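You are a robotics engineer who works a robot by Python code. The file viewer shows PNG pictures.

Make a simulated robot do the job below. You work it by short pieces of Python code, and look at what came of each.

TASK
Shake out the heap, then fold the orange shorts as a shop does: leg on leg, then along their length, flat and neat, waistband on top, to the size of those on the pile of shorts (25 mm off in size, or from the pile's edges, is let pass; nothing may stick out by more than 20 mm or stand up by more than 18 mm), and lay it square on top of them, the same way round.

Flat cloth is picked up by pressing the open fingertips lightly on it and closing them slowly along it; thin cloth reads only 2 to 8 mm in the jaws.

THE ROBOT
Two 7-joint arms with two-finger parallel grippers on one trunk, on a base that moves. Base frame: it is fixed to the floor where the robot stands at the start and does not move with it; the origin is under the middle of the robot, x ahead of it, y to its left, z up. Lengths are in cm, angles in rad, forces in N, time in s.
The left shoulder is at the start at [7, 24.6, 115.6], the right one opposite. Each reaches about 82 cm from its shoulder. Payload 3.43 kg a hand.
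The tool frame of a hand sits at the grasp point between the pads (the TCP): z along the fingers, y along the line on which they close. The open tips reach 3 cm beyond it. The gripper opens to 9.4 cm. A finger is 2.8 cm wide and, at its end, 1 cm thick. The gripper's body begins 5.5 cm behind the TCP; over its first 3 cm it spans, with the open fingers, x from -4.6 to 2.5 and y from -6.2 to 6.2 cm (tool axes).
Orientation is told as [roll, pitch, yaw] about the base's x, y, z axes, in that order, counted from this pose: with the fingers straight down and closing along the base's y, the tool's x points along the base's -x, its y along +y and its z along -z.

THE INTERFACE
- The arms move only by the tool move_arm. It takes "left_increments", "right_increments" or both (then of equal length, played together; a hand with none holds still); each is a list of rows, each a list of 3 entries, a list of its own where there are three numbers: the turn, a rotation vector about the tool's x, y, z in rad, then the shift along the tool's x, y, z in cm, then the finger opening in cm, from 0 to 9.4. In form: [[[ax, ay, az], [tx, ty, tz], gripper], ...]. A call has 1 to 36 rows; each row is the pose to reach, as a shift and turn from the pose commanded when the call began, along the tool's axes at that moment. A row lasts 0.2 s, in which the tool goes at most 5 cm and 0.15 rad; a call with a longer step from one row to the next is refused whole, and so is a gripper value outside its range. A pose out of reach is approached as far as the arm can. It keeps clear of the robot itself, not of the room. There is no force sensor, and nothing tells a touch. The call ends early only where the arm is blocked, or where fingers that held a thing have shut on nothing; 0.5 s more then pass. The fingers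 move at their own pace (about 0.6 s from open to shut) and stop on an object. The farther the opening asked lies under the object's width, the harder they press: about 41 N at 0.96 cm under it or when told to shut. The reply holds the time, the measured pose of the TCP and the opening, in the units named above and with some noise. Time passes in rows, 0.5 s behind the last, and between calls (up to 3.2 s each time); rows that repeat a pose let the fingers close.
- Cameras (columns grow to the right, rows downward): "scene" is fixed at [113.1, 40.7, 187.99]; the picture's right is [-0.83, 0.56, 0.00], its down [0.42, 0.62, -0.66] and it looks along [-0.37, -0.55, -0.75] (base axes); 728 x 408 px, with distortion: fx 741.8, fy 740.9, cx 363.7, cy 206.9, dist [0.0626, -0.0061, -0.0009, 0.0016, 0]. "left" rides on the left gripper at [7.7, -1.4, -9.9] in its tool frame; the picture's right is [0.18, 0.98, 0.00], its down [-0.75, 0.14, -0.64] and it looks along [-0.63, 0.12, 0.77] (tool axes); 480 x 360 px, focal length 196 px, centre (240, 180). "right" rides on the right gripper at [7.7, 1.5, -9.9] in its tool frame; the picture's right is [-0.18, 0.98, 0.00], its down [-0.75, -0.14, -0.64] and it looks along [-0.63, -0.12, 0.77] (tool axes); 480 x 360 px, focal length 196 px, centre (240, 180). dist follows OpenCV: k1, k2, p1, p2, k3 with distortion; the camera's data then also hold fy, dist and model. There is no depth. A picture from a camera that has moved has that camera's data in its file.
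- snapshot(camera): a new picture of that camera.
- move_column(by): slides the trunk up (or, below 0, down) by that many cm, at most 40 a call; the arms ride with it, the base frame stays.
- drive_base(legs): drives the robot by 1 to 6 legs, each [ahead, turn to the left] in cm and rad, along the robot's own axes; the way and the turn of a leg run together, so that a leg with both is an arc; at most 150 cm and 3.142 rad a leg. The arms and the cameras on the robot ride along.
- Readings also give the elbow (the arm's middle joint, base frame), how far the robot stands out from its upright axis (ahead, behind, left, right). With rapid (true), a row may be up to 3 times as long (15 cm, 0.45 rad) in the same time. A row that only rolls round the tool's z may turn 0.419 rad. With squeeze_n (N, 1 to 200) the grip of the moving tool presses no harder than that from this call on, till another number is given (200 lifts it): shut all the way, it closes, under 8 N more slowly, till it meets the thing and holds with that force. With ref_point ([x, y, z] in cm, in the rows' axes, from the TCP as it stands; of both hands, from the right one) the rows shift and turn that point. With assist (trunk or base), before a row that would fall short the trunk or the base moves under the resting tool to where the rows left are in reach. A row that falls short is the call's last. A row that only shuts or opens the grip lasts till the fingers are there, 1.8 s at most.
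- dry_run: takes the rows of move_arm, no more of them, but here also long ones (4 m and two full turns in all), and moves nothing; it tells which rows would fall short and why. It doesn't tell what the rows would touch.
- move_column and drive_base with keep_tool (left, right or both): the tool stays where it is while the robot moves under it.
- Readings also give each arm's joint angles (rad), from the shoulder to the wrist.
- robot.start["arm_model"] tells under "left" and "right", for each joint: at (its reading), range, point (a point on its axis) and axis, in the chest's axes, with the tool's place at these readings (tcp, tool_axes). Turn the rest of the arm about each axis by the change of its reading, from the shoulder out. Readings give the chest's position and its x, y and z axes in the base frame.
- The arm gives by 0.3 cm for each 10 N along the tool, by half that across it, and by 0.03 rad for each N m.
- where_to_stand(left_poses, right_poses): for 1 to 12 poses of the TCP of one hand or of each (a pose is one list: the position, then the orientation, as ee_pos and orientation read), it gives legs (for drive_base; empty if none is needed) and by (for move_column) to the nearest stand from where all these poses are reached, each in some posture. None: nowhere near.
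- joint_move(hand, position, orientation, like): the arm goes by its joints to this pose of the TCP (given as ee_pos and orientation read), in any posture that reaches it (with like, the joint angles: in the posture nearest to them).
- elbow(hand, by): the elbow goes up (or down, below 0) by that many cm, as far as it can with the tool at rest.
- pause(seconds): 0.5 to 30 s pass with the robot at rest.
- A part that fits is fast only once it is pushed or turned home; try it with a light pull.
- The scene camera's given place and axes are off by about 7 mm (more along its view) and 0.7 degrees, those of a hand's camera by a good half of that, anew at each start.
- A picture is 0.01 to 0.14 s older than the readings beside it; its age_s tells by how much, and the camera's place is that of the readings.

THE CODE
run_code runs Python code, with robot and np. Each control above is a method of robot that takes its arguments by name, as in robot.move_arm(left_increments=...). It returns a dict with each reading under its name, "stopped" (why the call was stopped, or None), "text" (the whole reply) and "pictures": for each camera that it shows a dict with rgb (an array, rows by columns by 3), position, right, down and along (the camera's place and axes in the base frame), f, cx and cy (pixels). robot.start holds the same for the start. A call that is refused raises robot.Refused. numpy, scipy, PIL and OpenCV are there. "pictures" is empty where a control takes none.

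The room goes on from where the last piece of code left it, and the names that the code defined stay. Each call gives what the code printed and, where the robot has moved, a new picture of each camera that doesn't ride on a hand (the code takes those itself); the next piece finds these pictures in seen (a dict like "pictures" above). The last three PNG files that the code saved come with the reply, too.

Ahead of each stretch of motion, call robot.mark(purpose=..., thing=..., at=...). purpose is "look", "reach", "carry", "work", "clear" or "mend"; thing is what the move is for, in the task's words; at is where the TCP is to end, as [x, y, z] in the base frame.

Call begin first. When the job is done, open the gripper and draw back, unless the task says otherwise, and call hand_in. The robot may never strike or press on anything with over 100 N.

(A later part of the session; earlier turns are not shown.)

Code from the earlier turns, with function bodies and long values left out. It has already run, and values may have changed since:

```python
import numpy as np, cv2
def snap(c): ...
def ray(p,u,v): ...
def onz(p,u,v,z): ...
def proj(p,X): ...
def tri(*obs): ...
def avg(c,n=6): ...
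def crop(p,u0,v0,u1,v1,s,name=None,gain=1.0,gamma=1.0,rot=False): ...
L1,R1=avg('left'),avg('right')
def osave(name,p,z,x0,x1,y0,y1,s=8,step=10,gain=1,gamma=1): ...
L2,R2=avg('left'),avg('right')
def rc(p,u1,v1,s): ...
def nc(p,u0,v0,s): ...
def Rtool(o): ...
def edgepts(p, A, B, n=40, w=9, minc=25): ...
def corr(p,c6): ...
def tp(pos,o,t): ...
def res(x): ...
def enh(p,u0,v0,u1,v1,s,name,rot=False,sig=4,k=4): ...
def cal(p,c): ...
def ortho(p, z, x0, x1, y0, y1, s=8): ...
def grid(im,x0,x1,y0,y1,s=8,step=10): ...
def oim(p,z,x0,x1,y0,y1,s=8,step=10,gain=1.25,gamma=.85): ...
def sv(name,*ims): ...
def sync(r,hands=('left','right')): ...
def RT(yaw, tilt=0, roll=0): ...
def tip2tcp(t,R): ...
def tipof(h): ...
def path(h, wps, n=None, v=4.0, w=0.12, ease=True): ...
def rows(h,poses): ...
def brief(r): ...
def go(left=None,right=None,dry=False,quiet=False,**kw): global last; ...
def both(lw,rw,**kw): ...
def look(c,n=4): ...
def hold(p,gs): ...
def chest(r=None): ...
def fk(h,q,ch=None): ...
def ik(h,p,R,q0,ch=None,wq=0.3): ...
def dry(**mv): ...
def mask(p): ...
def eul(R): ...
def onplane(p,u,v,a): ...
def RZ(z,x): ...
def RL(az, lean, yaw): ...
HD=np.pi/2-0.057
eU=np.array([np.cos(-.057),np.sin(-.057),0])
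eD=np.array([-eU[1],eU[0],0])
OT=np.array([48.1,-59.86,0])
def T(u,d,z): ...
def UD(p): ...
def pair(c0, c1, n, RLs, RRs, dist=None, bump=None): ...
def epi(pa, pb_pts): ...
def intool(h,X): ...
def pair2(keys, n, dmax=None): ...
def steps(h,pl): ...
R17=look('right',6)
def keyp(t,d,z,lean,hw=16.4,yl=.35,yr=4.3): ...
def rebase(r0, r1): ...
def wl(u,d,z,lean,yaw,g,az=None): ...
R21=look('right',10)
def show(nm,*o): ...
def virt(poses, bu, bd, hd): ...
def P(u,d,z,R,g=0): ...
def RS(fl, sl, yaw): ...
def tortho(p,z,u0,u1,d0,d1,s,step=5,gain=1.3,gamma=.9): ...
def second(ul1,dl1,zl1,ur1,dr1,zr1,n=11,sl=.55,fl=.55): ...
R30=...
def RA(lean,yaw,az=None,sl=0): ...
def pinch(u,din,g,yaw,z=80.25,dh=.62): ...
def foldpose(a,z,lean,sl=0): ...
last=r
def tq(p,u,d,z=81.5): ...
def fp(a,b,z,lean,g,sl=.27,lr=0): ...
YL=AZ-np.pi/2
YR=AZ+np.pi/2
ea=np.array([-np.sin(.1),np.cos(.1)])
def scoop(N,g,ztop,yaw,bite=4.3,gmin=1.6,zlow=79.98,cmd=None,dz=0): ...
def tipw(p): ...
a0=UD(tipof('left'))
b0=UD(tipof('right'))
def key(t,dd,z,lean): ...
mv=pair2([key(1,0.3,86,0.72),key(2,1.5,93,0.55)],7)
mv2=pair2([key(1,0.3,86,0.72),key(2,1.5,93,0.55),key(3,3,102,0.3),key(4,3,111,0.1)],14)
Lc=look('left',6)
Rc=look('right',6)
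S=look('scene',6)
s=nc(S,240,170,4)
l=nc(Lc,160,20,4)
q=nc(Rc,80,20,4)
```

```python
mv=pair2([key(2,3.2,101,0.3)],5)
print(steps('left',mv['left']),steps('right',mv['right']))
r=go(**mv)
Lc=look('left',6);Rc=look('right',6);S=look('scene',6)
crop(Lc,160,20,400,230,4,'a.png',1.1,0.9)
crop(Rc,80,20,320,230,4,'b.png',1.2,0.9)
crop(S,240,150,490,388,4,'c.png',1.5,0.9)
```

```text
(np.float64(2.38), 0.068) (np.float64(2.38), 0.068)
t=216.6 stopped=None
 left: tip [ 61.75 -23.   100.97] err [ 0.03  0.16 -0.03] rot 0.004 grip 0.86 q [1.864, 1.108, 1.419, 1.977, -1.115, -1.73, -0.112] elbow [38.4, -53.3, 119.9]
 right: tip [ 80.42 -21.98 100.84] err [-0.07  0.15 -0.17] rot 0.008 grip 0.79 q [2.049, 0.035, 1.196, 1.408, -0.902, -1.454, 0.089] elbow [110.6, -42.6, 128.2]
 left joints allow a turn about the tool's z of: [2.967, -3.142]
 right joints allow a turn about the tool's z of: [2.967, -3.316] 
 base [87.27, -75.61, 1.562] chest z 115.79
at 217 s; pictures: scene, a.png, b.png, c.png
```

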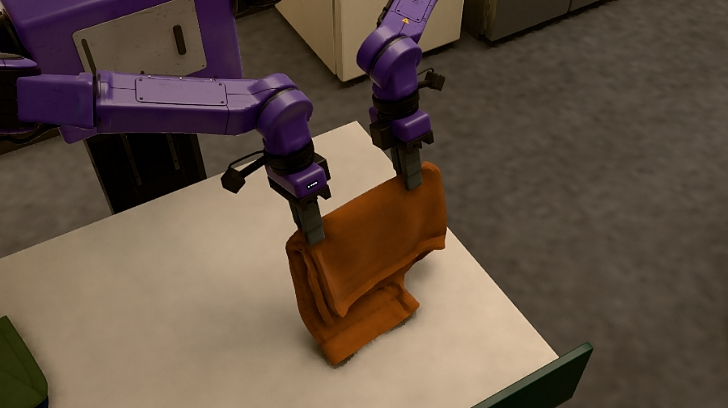

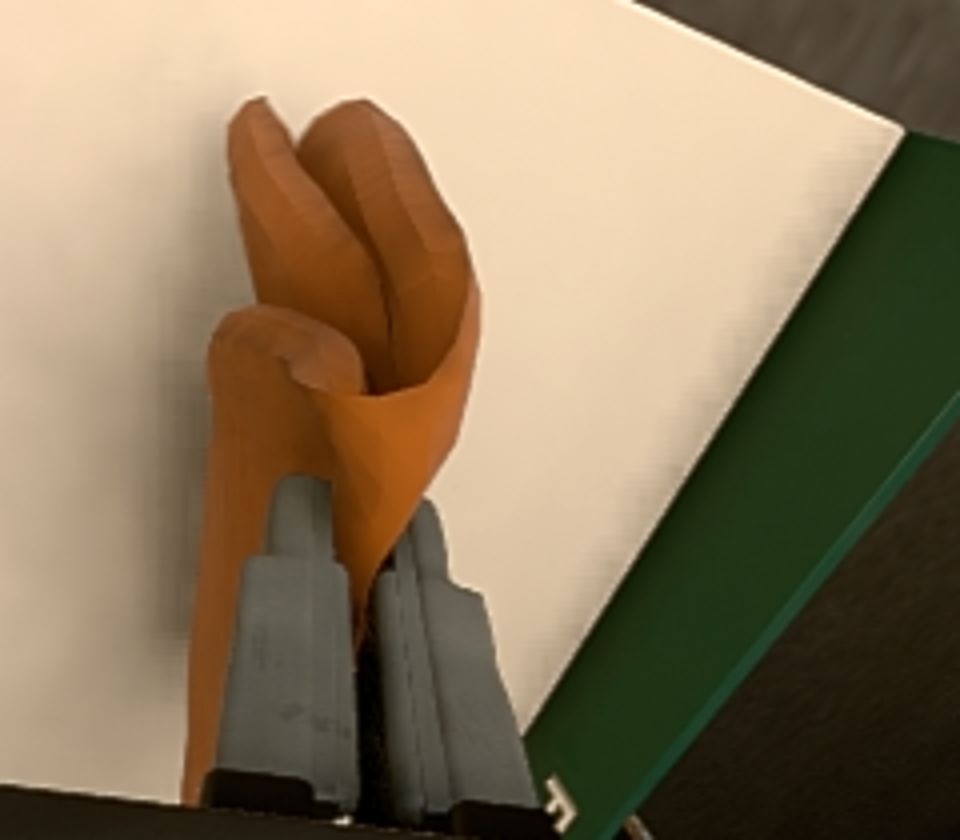

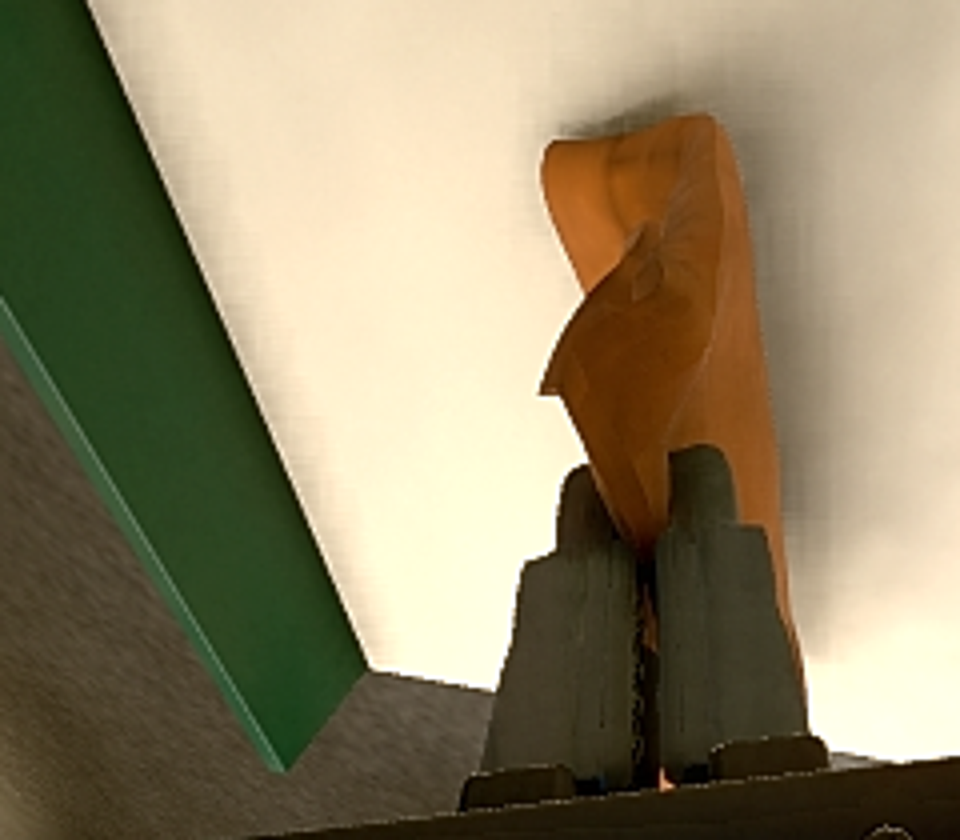

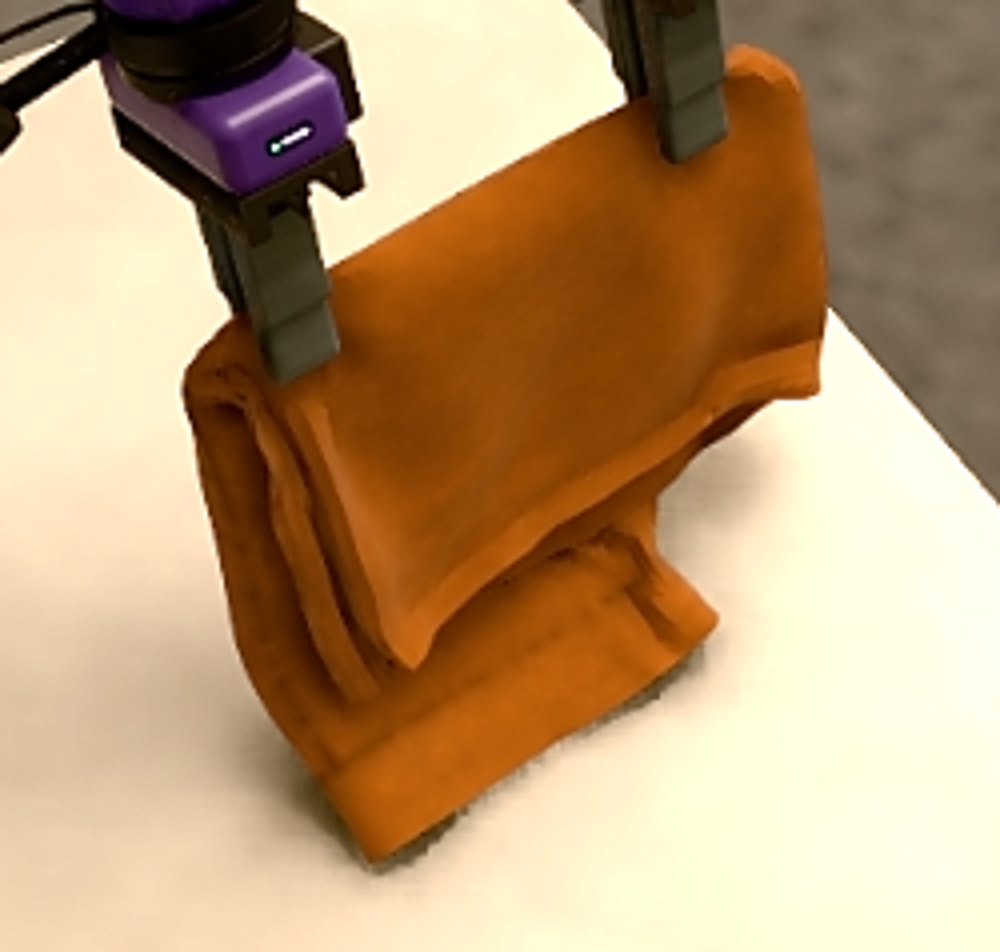

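```python
print(last['stands out'],last['trunk travel left (down, up)'])
PA=0.24; eap=np.array([-np.sin(PA),np.cos(PA)]); erp=np.array([np.cos(PA),np.sin(PA)])
CR=np.array([148.6,40.1])           # pile: far right corner
def PP(s,l): return CR+(s-26.7)*eap+l*erp     # s from the near edge, l from the right edge (negative to the left)
def SL(p):
    q=UD(np.array(p,float));v=q[:2]-CR;return np.array([v@eap+26.7,v@erp,q[2]])
AP=HD+PA
def RP(lean,h,dy=0,sl=0): return RA(lean,AP+dy+(-np.pi/2 if h=='left' else np.pi/2),az=AP+dy,sl=sl)
def PS(s,l,z,R,g=0): return (tip2tcp(T(*PP(s,l),z),R),R,g)
W=18.8;lR=-4.6;lM=lR-W/2
stand=PP(-24.5,lM);print('stand',stand)
x,y,h=last['robot x, y, heading']
f=np.array([np.cos(h),np.sin(h),0]);lf=np.array([-np.sin(h),np.cos(h),0]);B=np.array([x,y,0])
def RB(lean,hand): return RA(lean,h+(-np.pi/2 if hand=='left' else np.pi/2),az=h)
A1=key(1,3.2,106.5,0.1)
endL=B+28*f+W/2*lf+[0,0,108];endR=B+28*f-W/2*lf+[0,0,108]
midL=.75*A1[1]+.25*endL;midR=.75*A1[3]+.25*endR;midL[2]=midR[2]=108
mv=pair2([(1,A1[1]+.03*(endL-A1[1]),A1[2],A1[3]+.03*(endR-A1[3]),A1[4]),(2.3,midL,RA(0,YL),midR,RA(0,YR)),(6,endL,RB(0,'left'),endR,RB(0,'right'))],15,dmax=W)
print(steps('left',mv['left']),steps('right',mv['right']));dry(**mv)
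dz=11.4
lay=[(3.5,96.6,0),(10,93,-.1),(16,88.5,-.35),(20.5,85.5,-.6),(23.7,84.1,-.8)]
Lp=virt([PS(s,lR-W,z+dz,RP(le,'left')) for s,z,le in lay]+[PS(28,lR-W,88+dz,RP(-.55,'left'),5)],*stand,AP)
Rp=virt([PS(s,lR,z+dz,RP(le,'right')) for s,z,le in lay]+[PS(28,lR,88+dz,RP(-.55,'right'),5)],*stand,AP)
dry(left=mv['left']+Lp,right=mv['right']+Rp)
```

```text
[56.0, 27.0, 56.0, 31.0] [-73.8, 10.2]
stand [147.172 -12.96 ]
(np.float64(2.8), 0.088) (np.float64(2.9), 0.088)
every row is in reach
every row is in reach
at 218 s; pictures: scene
```

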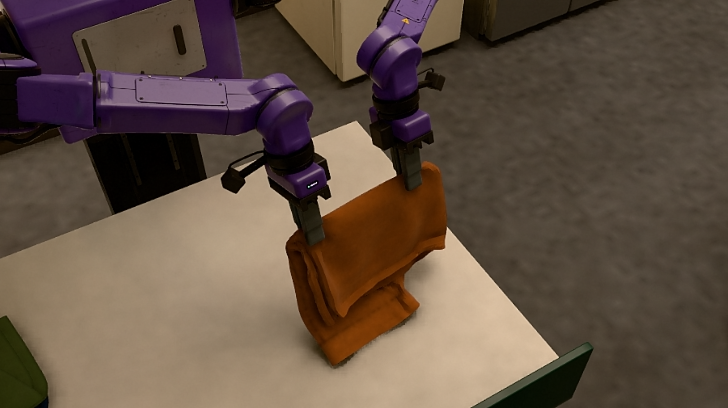

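```python
robot.mark(purpose='carry',thing='folded orange shorts',at=[float(v) for v in mv['right'][-1][0]])
r=go(**mv);print(r['stands out'])
Lc=look('left',6);Rc=look('right',6);S=look('scene',6)
sv('a.png',cv2.resize(Lc['rgb'].astype(np.uint8),None,fx=1.6,fy=1.6),cv2.resize(Rc['rgb'].astype(np.uint8),None,fx=1.6,fy=1.6))
crop(S,100,20,380,290,3.5,'c.png',1.5,0.9)
```

```text
t=221.2 stopped=None
 left: tip [ 78.3  -47.23 107.96] err [ 0.17  0.29 -0.04] rot 0.011 grip 0.83 q [2.274, 0.775, 1.466, 2.354, -0.37, -1.82, 0.543] elbow [44.9, -50.8, 130.3]
 right: tip [ 97.01 -47.44 107.8 ] err [ 0.1   0.25 -0.2 ] rot 0.005 grip 0.76 q [2.443, 0.75, 1.312, 2.356, -0.354, -1.695, 0.403] elbow [129.9, -53.61, 133.1]
 left joints allow a turn about the tool's z of: [4.538, -2.967]
 right joints allow a turn about the tool's z of: [2.967, -4.538] 
 base [87.27, -75.61, 1.562] chest z 115.87
[34.0, 27.0, 49.0, 49.0]
at 222 s; pictures: scene, a.png, c.png
```

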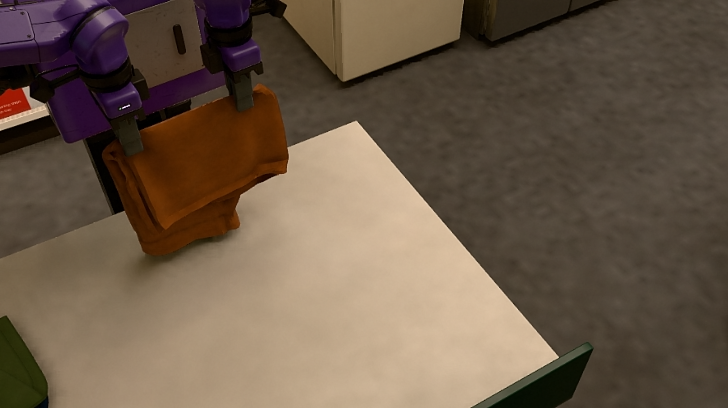

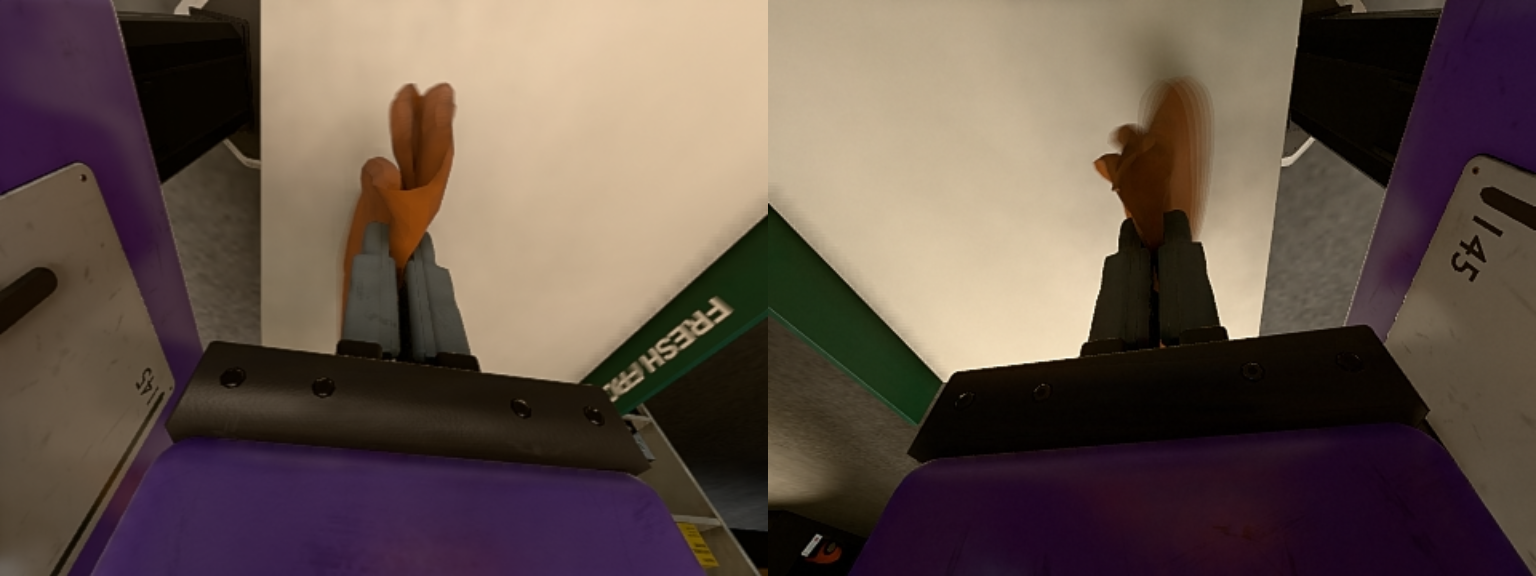

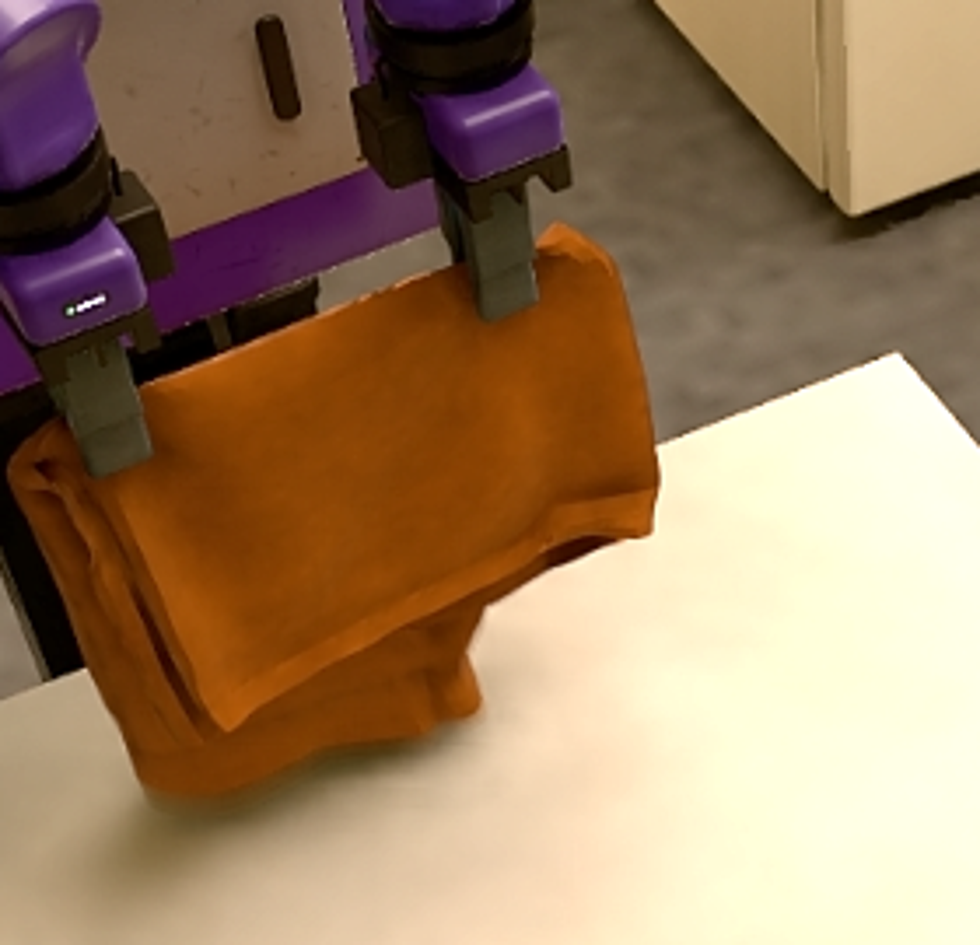

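```python
Lc=look('left',6);Rc=look('right',6);S=look('scene',6)
crop(Lc,180,20,340,200,5,'a.png',1.2,0.9)
crop(Rc,150,20,310,200,5,'b.png',1.4,0.9)
crop(S,80,60,320,290,4,'c.png',1.7,0.9)
for k,v in list(globals().items()):
    if isinstance(v,dict) and 'rgb' in v and 'position' in v: print(k,UD(np.array(v['position'])).round(0),np.round(v['along'],1),end=' | ')
```

```text
c [87. 27. 89.] [-0.7  0.6 -0.4] | S0 [107. 104. 188.] [-0.4 -0.6 -0.7] | L0 [ 43.  58. 124.] [ 0.6  0.1 -0.8] | R0 [ 28.  30. 113.] [ 0.6 -0.1 -0.8] | L1 [113.  -9. 124.] [ 0.3  0.5 -0.8] | R1 [124. -38. 113.] [ 0.5  0.4 -0.8] | L2 [ 91.  18. 124.] [-0.1  0.6 -0.8] | R2 [118.   1. 113.] [ 0.2  0.6 -0.8] | S2 [107. 104. 188.] [-0.4 -0.6 -0.7] | L3 [ 50.  14. 102.] [ 0.7  0.5 -0.6] | S3 [107. 104. 188.] [-0.4 -0.5 -0.8] | L4 [55. 17. 93.] [ 0.6  0.4 -0.7] | R5 [118.   1. 113.] [ 0.2  0.6 -0.8] | L5 [ 73.   9. 141.] [0.4 0.9 0.3] | S5 [107. 104. 188.] [-0.4 -0.5 -0.8] | S6 [107. 104. 188.] [-0.4 -0.5 -0.8] | R6 [118.   1. 113.] [ 0.2  0.6 -0.8] | R7 [100.   6. 115.] [-0.8  0.5  0.1] | S7 [107. 104. 188.] [-0.4 -0.5 -0.8] | R8 [ 90.   7. 108.] [-0.7  0.7  0.1] | S8 [107. 104. 188.] [-0.4 -0.5 -0.8] | R9 [109.   7. 141.] [-0.6  0.8 -0.2] | L9 [ 75.   7. 143.] [-0.5  0.8 -0.4] | S9 [107. 104. 188.] [-0.4 -0.5 -0.8] | R10 [ 99.  13. 114.] [-0.6  0.8  0.1] | S10 [107. 104. 188.] [-0.4 -0.5 -0.8] | R11 [ 85.   9. 102.] [-0.1  0.8  0.6] | S11 [107. 104. 188.] [-0.4 -0.5 -0.8] | R12 [ 85.  14. 103.] [-0.2  0.9  0.5] | S12 [107. 104. 188.] [-0.4 -0.5 -0.8] | R13 [ 89.  18. 103.] [-0.4  0.8  0.5] | S13 [107. 104. 188.] [-0.4 -0.5 -0.8] | v [87. 27. 89.] [-0.7  0.6 -0.4] | L14 [ 66.  12. 113.] [0.7 0.6 0.2] | S14 [107. 104. 188.] [-0.4 -0.5 -0.8] | L15 [ 68.  16. 104.] [0.8 0.5 0.4] | S15 [107. 104. 188.] [-0.4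 -0.5 -0.8] | L16 [ 76.  21. 105.] [0.8 0.5 0.3] | R17 [105.  14. 152.] [-0.3  0.  -0.9] | L17 [ 61.   5. 146.] [ 0.6  0.7 -0.4] | S18 [107. 104. 188.] [-0.4 -0.5 -0.8] | L18 [ 61.   5. 144.] [ 0.6  0.7 -0.4] | S19 [107. 104. 188.] [-0.4 -0.5 -0.8] | R19 [105.  42. 101.] [-0.3 -0.1 -0.9] | L19 [62. 31. 95.] [ 0.6  0.6 -0.5] | S20 [107. 104. 188.] [-0.4 -0.5 -0.8] | S21 [107. 104. 188.] [-0.4 -0.5 -0.8] | R21 [111.  23. 106.] [-0.2 -0.7 -0.7] | L21 [ 61.   7. 108.] [-0.1  0.6 -0.8] | S22 [107. 104. 188.] [-0.4 -0.5 -0.8] | R22 [112.  25.  93.] [-0.2 -0.6 -0.8] | L22 [59. 10. 94.] [-0.1  0.6 -0.8] | S23 [107. 104. 188.] [-0.4 -0.5 -0.8] | S24 [107. 104. 188.] [-0.4 -0.5 -0.8] | R24 [114.  21. 103.] [-0.2 -0.6 -0.8] | L24 [ 90.  36. 109.] [ 0.2  0.8 -0.5] | R25 [114.  20.  94.] [-0.2 -0.6 -0.8] | L25 [102.  40.  89.] [-0.1  0.9 -0.4] | S26 [107. 104. 188.] [-0.4 -0.5 -0.8] | R26 [ 88.  20. 113.] [-0.3 -0.6 -0.7] | L26 [85. 38. 98.] [-0.1  1.  -0.2] | R27 [ 88.  20. 113.] [-0.3 -0.6 -0.7] | S28 [107. 104. 188.] [-0.4 -0.5 -0.8] | R28 [68. 20. 95.] [-0.5 -0.6 -0.6] | L28 [72. 38. 91.] [-0.1  0.9 -0.3] | S29 [107. 104. 188.] [-0.4 -0.5 -0.8] | R29 [66. 20. 93.] [-0.5 -0.6 -0.6] | L29 [67. 39. 90.] [ 0.1  0.9 -0.3] | S30 [107. 104. 188.] [-0.4 -0.5 -0.8] | R30 [ 97.  38. 114.] [-0.2 -0.6 -0.8] | L30 [ 55.  33. 113.] [ 0.1  0.7 -0.7] | S31 [107. 104. 188.] [-0.4 -0.5 -0.8] | R31 [ 87.   9. 101.] [-0.6  0.2 -0.8] | L31 [ 50.   8. 101.] [ 0.6  0.1 -0.8] | R32 [85. 12. 93.] [-0.6  0.3 -0.7] | L32 [53.  8. 93.] [ 0.6  0.3 -0.7] | Sc [107. 104. 188.] [-0.4 -0.5 -0.8] | S33 [107. 104. 188.] [-0.4 -0.5 -0.8] | R33 [ 85.  27. 106.] [-0.7  0.1 -0.7] | L33 [ 51.  24. 107.] [ 0.6  0.1 -0.8] | S34 [107. 104. 188.] [-0.4 -0.5 -0.8] | R34 [85. 45. 95.] [-0.8  0.2 -0.6] | L34 [50. 42. 98.] [ 0.6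  0.2 -0.8] | S35 [107. 104. 188.] [-0.4 -0.5 -0.8] | R35 [ 88.  22. 101.] [-0.7  0.4 -0.5] | L35 [ 53.  19. 102.] [ 0.6  0.5 -0.6] | R1c [125. -39. 113.] [ 0.5  0.4 -0.8] | L1c [113.  -9. 124.] [ 0.3  0.5 -0.8] | S [107. 104. 188.] [-0.4 -0.5 -0.8] | Lc [ 70.  12. 121.] [ 0.6  0.1 -0.8] | Rc [104.  14. 121.] [-0.6  0.1 -0.8] |
at 226 s; pictures: a.png, b.png, c.png
```

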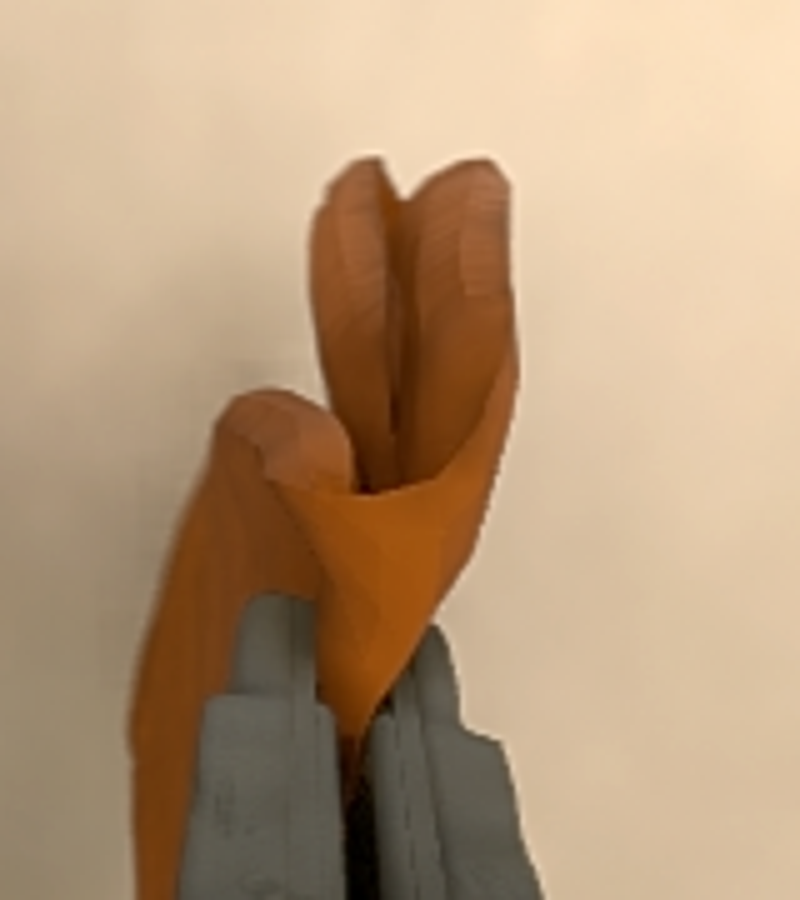

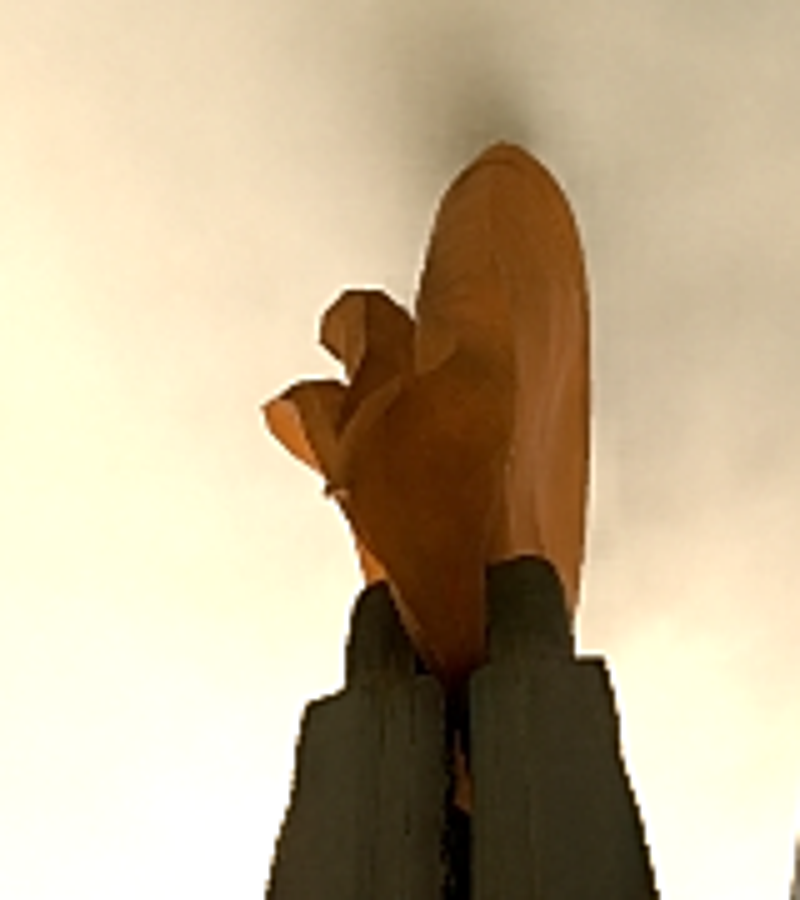

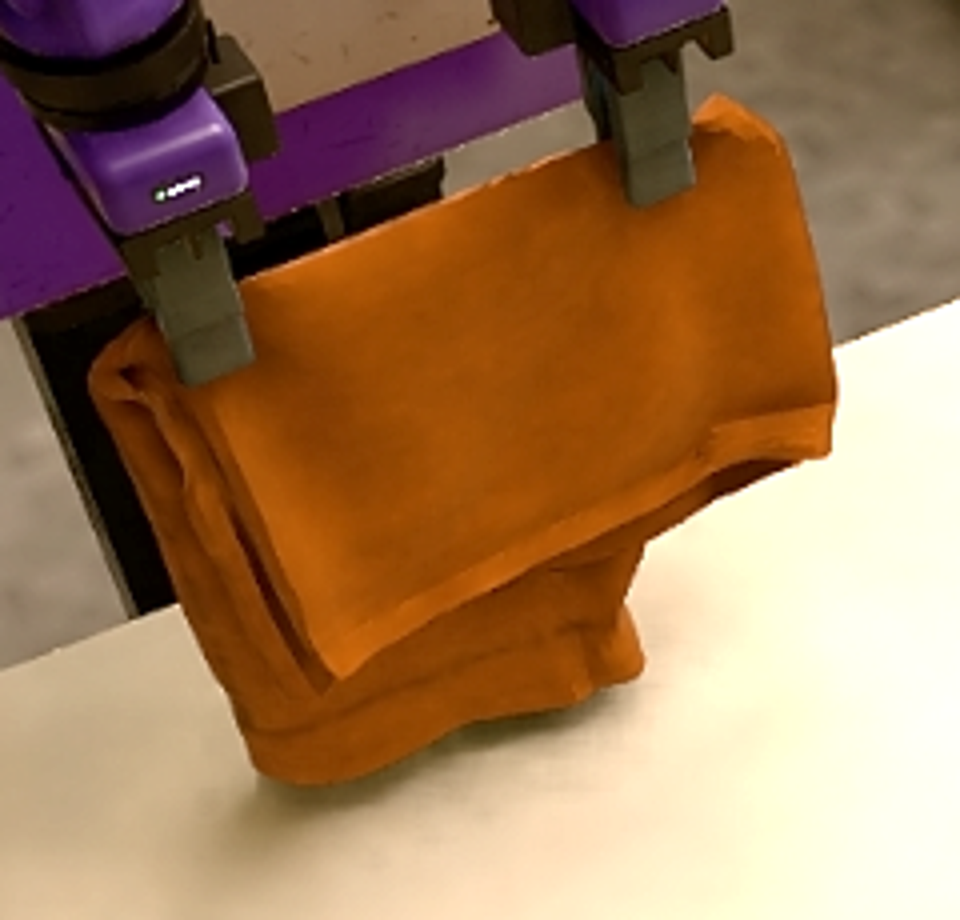

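```python
s=nc(S,80,60,4);l=nc(Lc,180,20,5);q=nc(Rc,150,20,5)
def BF(X):
    x,y,h=last['robot x, y, heading'];v=np.array(X)-[x,y,0]
    return np.array([v[0]*np.cos(h)+v[1]*np.sin(h),-v[0]*np.sin(h)+v[1]*np.cos(h),v[2]]).round(1)
def showb(nm,*o):
    X,e=tri(*o);print(nm,'ahead,left,z',BF(X),e)
print('tips',BF(tipof('left')),BF(tipof('right')))
showb('waist R',s(258,770),q(503,143))
showb('outer hem R',s(342,678),q(264,408))
showb('inner hem R',s(322,692),q(340,295))
showb('outer hem L',s(828,455),l(488,160))
showb('nose L',s(715,97),l(365,497))
showb('nose R',s(92,372),q(470,350))
sv('a.png',R1['rgb'].astype(np.uint8),L1['rgb'].astype(np.uint8),R2['rgb'].astype(np.uint8))
sv('b.png',R17['rgb'].astype(np.uint8),R21['rgb'].astype(np.uint8),R30['rgb'].astype(np.uint8))
sv('c.png',oim(R17,82.6,110,170,-65,-15,14,5,1.5))
```

```text
tips [ 28.    9.4 108. ] [ 28.   -9.4 108. ]
waist R ahead,left,z [ 26.1 -12.7  81.7] [0.03, 0.03]
outer hem R ahead,left,z [33.6 -9.3 93.6] [0.0, 0.0]
inner hem R ahead,left,z [ 31.3 -10.5  90.6] [0.59, 0.59]
outer hem L ahead,left,z [31.6 14.6 91.6] [0.31, 0.31]
nose L ahead,left,z [ 27.9  12.9 110.2] [0.15, 0.15]
nose R ahead,left,z [ 27.4 -13.7 108.2] [0.14, 0.14]
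at 226 s; pictures: a.png, b.png, c.png
```

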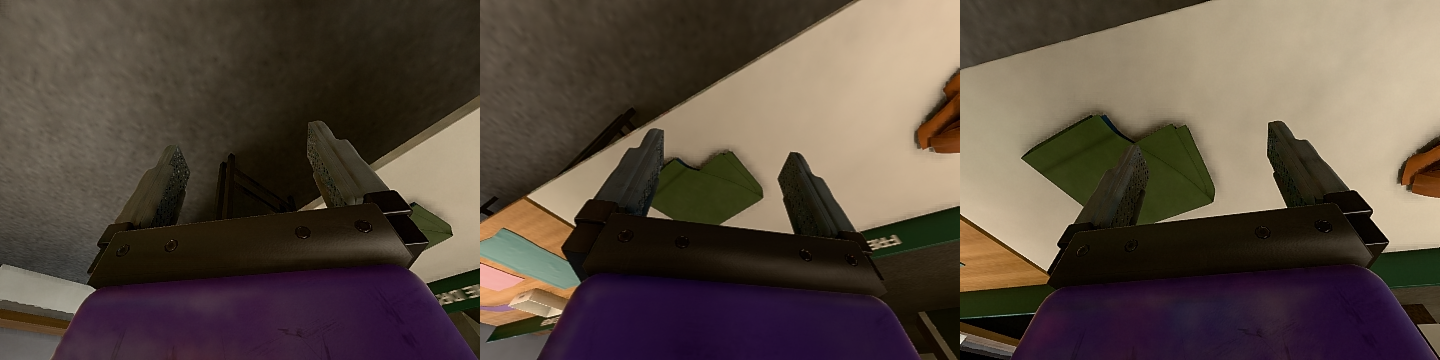

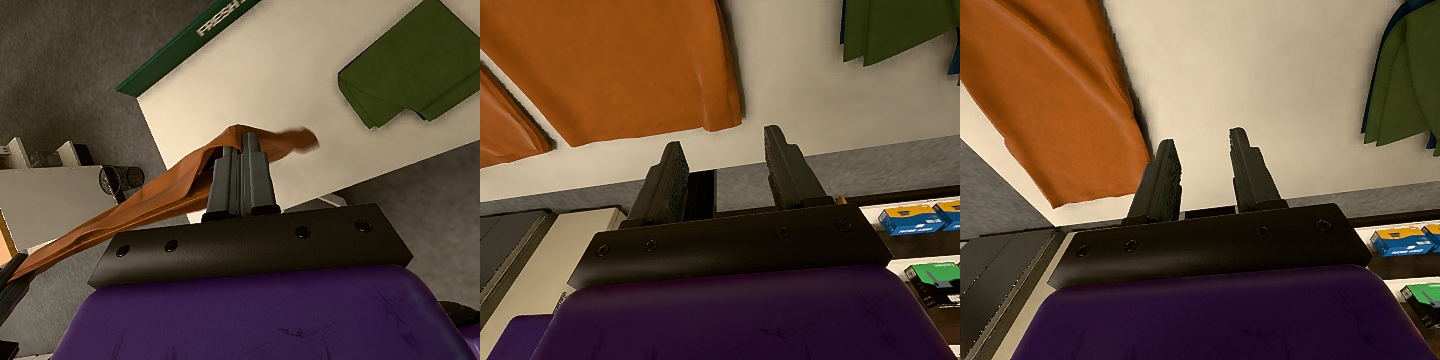

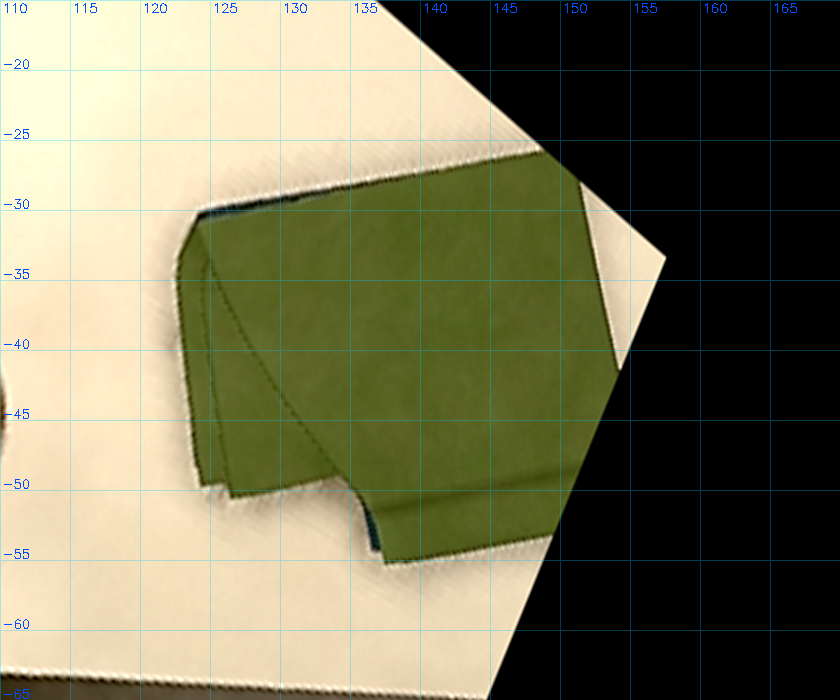

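```python
print('cabinet corner',UD(onz(S,342,81,0)).round(0),UD(onz(S,460,40,0)).round(0),'shelf',UD(onz(S,30,147,0)).round(0))
from scipy.optimize import fsolve
def roll(p,legs,n=12):
    x,y,h=p;out=[(x,y,h)]
    for a,t in legs:
        for i in range(n):
            x+=a/n*np.cos(h+t/n/2);y+=a/n*np.sin(h+t/n/2);h+=t/n;out.append((x,y,h))
    return np.array(out)
p0=last['robot x, y, heading'];pre=T(*PP(-50,lM),0)
def mk(v,R=11): 
    t,ls=v;t2=AP-(p0[2]+t)
    return [[-R*t,t],[-ls,0],[R*t2,t2]]
sol=fsolve(lambda v:roll(p0,mk(v))[-1,:2]-pre[:2],[1.4,45]);legs=[[round(float(a),2),round(float(t),4)] for a,t in mk(sol)];print(legs)
tr=roll(p0,legs)
for nm,(a,b) in dict(rearR=(-27,-25),rearL=(-27,25),frontL=(27,25),frontR=(27,-25),elbL=(25,49),elbR=(25,-49)).items():
    pts=np.array([UD(np.array([x+a*np.cos(h)-b*np.sin(h),y+a*np.sin(h)+b*np.cos(h),0]))[:2] for x,y,h in tr])
    print(nm,pts.min(0).round(0),pts.max(0).round(0),'to legs',np.linalg.norm(pts-[52,4],axis=1).min().round(0),np.linalg.norm(pts-[183.5,4],axis=1).min().round(0))
```

```text
cabinet corner [  -2. -100.    0.] [-57. -98.   0.] shelf [ 113. -123.    0.]
[[-15.43, 1.4032], [-46.4, 0.0], [-13.32, -1.2114]]
rearR [114. -58.] [188.  -2.] to legs 76.0 15.0
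rearL [ 64. -71.] [168. -42.] to legs 47.0 63.0
frontL [ 54. -51.] [123.  12.] to legs 5.0 65.0
frontR [74. -6.] [171.  17.] to legs 22.0 16.0
elbL [ 34. -75.] [113.   9.] to legs 15.0 89.0
elbR [79. -2.] [195.  33.] to legs 36.0 5.0
at 226 s; pictures: none, as the robot has not moved
```

```python
pre=T(*PP(-53,lM),0)
def mk(v): 
    t,ls=v;t2=AP-(p0[2]+t)
    return [[-21*t,t],[-ls,0],[9*t2,t2]]
sol=fsolve(lambda v:roll(p0,mk(v))[-1,:2]-pre[:2],[1.4,45]);legs=[[round(float(a),2),round(float(t),4)] for a,t in mk(sol)];print(legs)
tr=roll(p0,legs);mins=[]
for nm,(a,b) in dict(rearR=(-27,-25),rearL=(-27,25),frontL=(27,25),frontR=(27,-25)).items():
    pts=np.array([UD(np.array([x+a*np.cos(h)-b*np.sin(h),y+a*np.sin(h)+b*np.cos(h),0]))[:2] for x,y,h in tr])
    mins+= [np.linalg.norm(pts-[52,4],axis=1).min(),np.linalg.norm(pts-[183.5,4],axis=1).min()]
print(np.round(mins))
if min(mins)>10:
    robot.mark(purpose='carry',thing='folded orange shorts, to the pile of shorts',at=[float(v) for v in PS(-25,lR,108,RP(0,'right'))[0]])
    r0=last;r=robot.drive_base(legs=legs);rebase(r0,r);last=r;brief(r)
    x,y,h=r['robot x, y, heading'];print('base s,l',SL([x,y,0]).round(2),'want',(-53,lM),'heading err',h-AP)
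    Lc=look('left',4);Rc=look('right',4)
    sv('a.png',cv2.resize(Lc['rgb'].astype(np.uint8),None,fx=1.6,fy=1.6),cv2.resize(Rc['rgb'].astype(np.uint8),None,fx=1.6,fy=1.6))
```

```text
[[-31.81, 1.5147], [-36.34, 0.0], [-11.91, -1.3229]]
[76. 17. 47. 64.  7. 65. 32. 17.]
at 226 s; pictures: none, as the robot has not moved
```

```python
pre=T(*PP(-54,lM),0)
def mk(v): 
    t,ls=v;t2=AP-(p0[2]+t)
    return [[-10,0],[-12*t,t],[-ls,0],[8*t2,t2]]
sol=fsolve(lambda v:roll(p0,mk(v))[-1,:2]-pre[:2],[1.4,45]);legs=[[round(float(a),2),round(float(t),4)] for a,t in mk(sol)];print(legs)
tr=roll(p0,legs);mins=[]
for nm,(a,b) in dict(rearR=(-27,-25),rearL=(-27,25),frontL=(27,25),frontR=(27,-25)).items():
    pts=np.array([UD(np.array([x+a*np.cos(h)-b*np.sin(h),y+a*np.sin(h)+b*np.cos(h),0]))[:2] for x,y,h in tr])
    mins+= [np.linalg.norm(pts-[52,4],axis=1).min(),np.linalg.norm(pts-[183.5,4],axis=1).min()]
print(np.round(mins,1))
if min(mins)>9.5:
    robot.mark(purpose='carry',thing='folded orange shorts, to the pile of shorts',at=[float(v) for v in PS(-26,lR,108,RP(0,'right'))[0]])
    r0=last;r=robot.drive_base(legs=legs);rebase(r0,r);last=r;brief(r)
    x,y,h=r['robot x, y, heading'];print('base s,l',SL([x,y,0]).round(2),'want',(-54,lM),'heading err',h-AP)
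    Lc=look('left',4);Rc=look('right',4)
    sv('a.png',cv2.resize(Lc['rgb'].astype(np.uint8),None,fx=1.6,fy=1.6),cv2.resize(Rc['rgb'].astype(np.uint8),None,fx=1.6,fy=1.6))
```

```text
[[-10.0, 0.0], [-18.11, 1.5095], [-46.1, 0.0], [-10.54, -1.3177]]
[75.9 17.7 47.3 65.7 10.  65.1 25.6 17.7]
t=236.0 stopped=None
 left: tip [137.24 -82.59 107.89] err [ 0.12  0.32 -0.04] rot 0.008 grip 0.79 q [2.271, 0.777, 1.464, 2.354, -0.374, -1.819, 0.532] elbow [105.1, -92.4, 130.3]
 right: tip [155.67 -79.25 107.86] err [ 0.06  0.27 -0.2 ] rot 0.009 grip 0.76 q [2.447, 0.752, 1.309, 2.354, -0.351, -1.695, 0.403] elbow [189.2, -79.1, 133.1] 
 base [152.1, -108.8, 1.748] chest z 115.87
base s,l [-55.41 -13.79   0.  ] want (-54, -14.0) heading err -0.005796326794896611
at 236 s; pictures: scene, a.png
```

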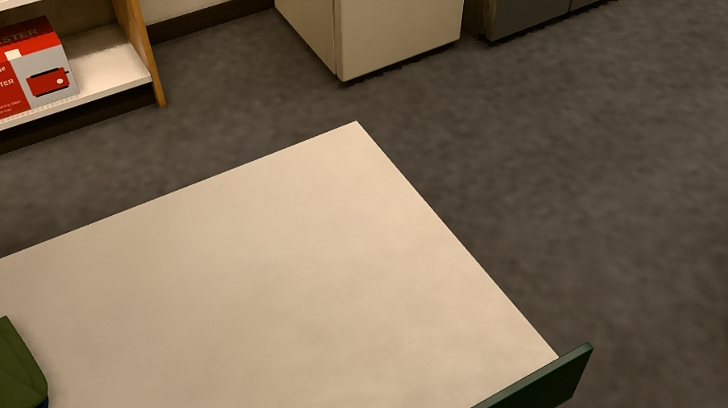

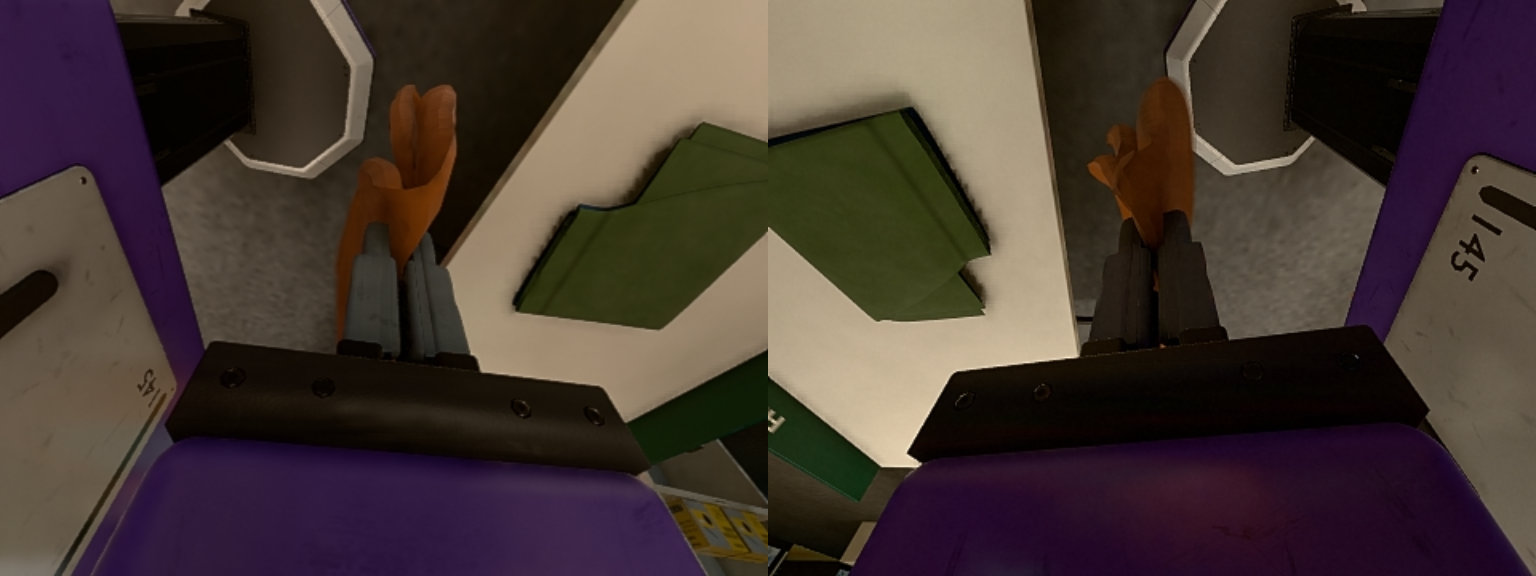

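```python
L40=look('left',8);R40=look('right',8)
def portho(p,z,s0=-15,s1=40,l0=-40,l1=12,s=12,step=5,gain=1.5,gamma=.85,outline=False):
    ls=l0+(np.arange(int((l1-l0)*s))+.5)/s;ss=s1-(np.arange(int((s1-s0)*s))+.5)/s
    Lg,Sg=np.meshgrid(ls,ss);ud=CR+(Sg.ravel()[:,None]-26.7)*eap+Lg.ravel()[:,None]*erp
    Pp=OT+(ud[:,:1]-48.1)*eU+ud[:,1:]*eD+[0,0,z]
    uv=proj(p,Pp).astype(np.float32)-.5;uv[((Pp-p['position'])@p['along'])<1]=-100;uv=uv.reshape(Lg.shape+(2,))
    im=cv2.remap(np.ascontiguousarray(p['rgb']),uv[...,0],uv[...,1],cv2.INTER_CUBIC)
    im=(np.clip(im/255*gain,0,1)**gamma*255).astype(np.uint8)
    if outline:
        pts=np.array([[(l-l0)*s,(s1-ss_)*s] for ss_,l in OUT]).round().astype(np.int32)
        im=np.ascontiguousarray(im);cv2.polylines(im,[pts],True,(255,0,255),1,cv2.LINE_AA)
    return grid(im,l0,l1,s0,s1,s,step)
sv('a.png',portho(L40,82.6,gain=1.9),portho(R40,82.6,gain=1.5),portho(R17,82.6,gain=1.5))
crop(L40,300,60,480,220,5,'b.png',2.0,0.8)
crop(R40,0,50,180,220,5,'c.png',2.0,0.8)
```

```text
at 240 s; pictures: a.png, b.png, c.png
```

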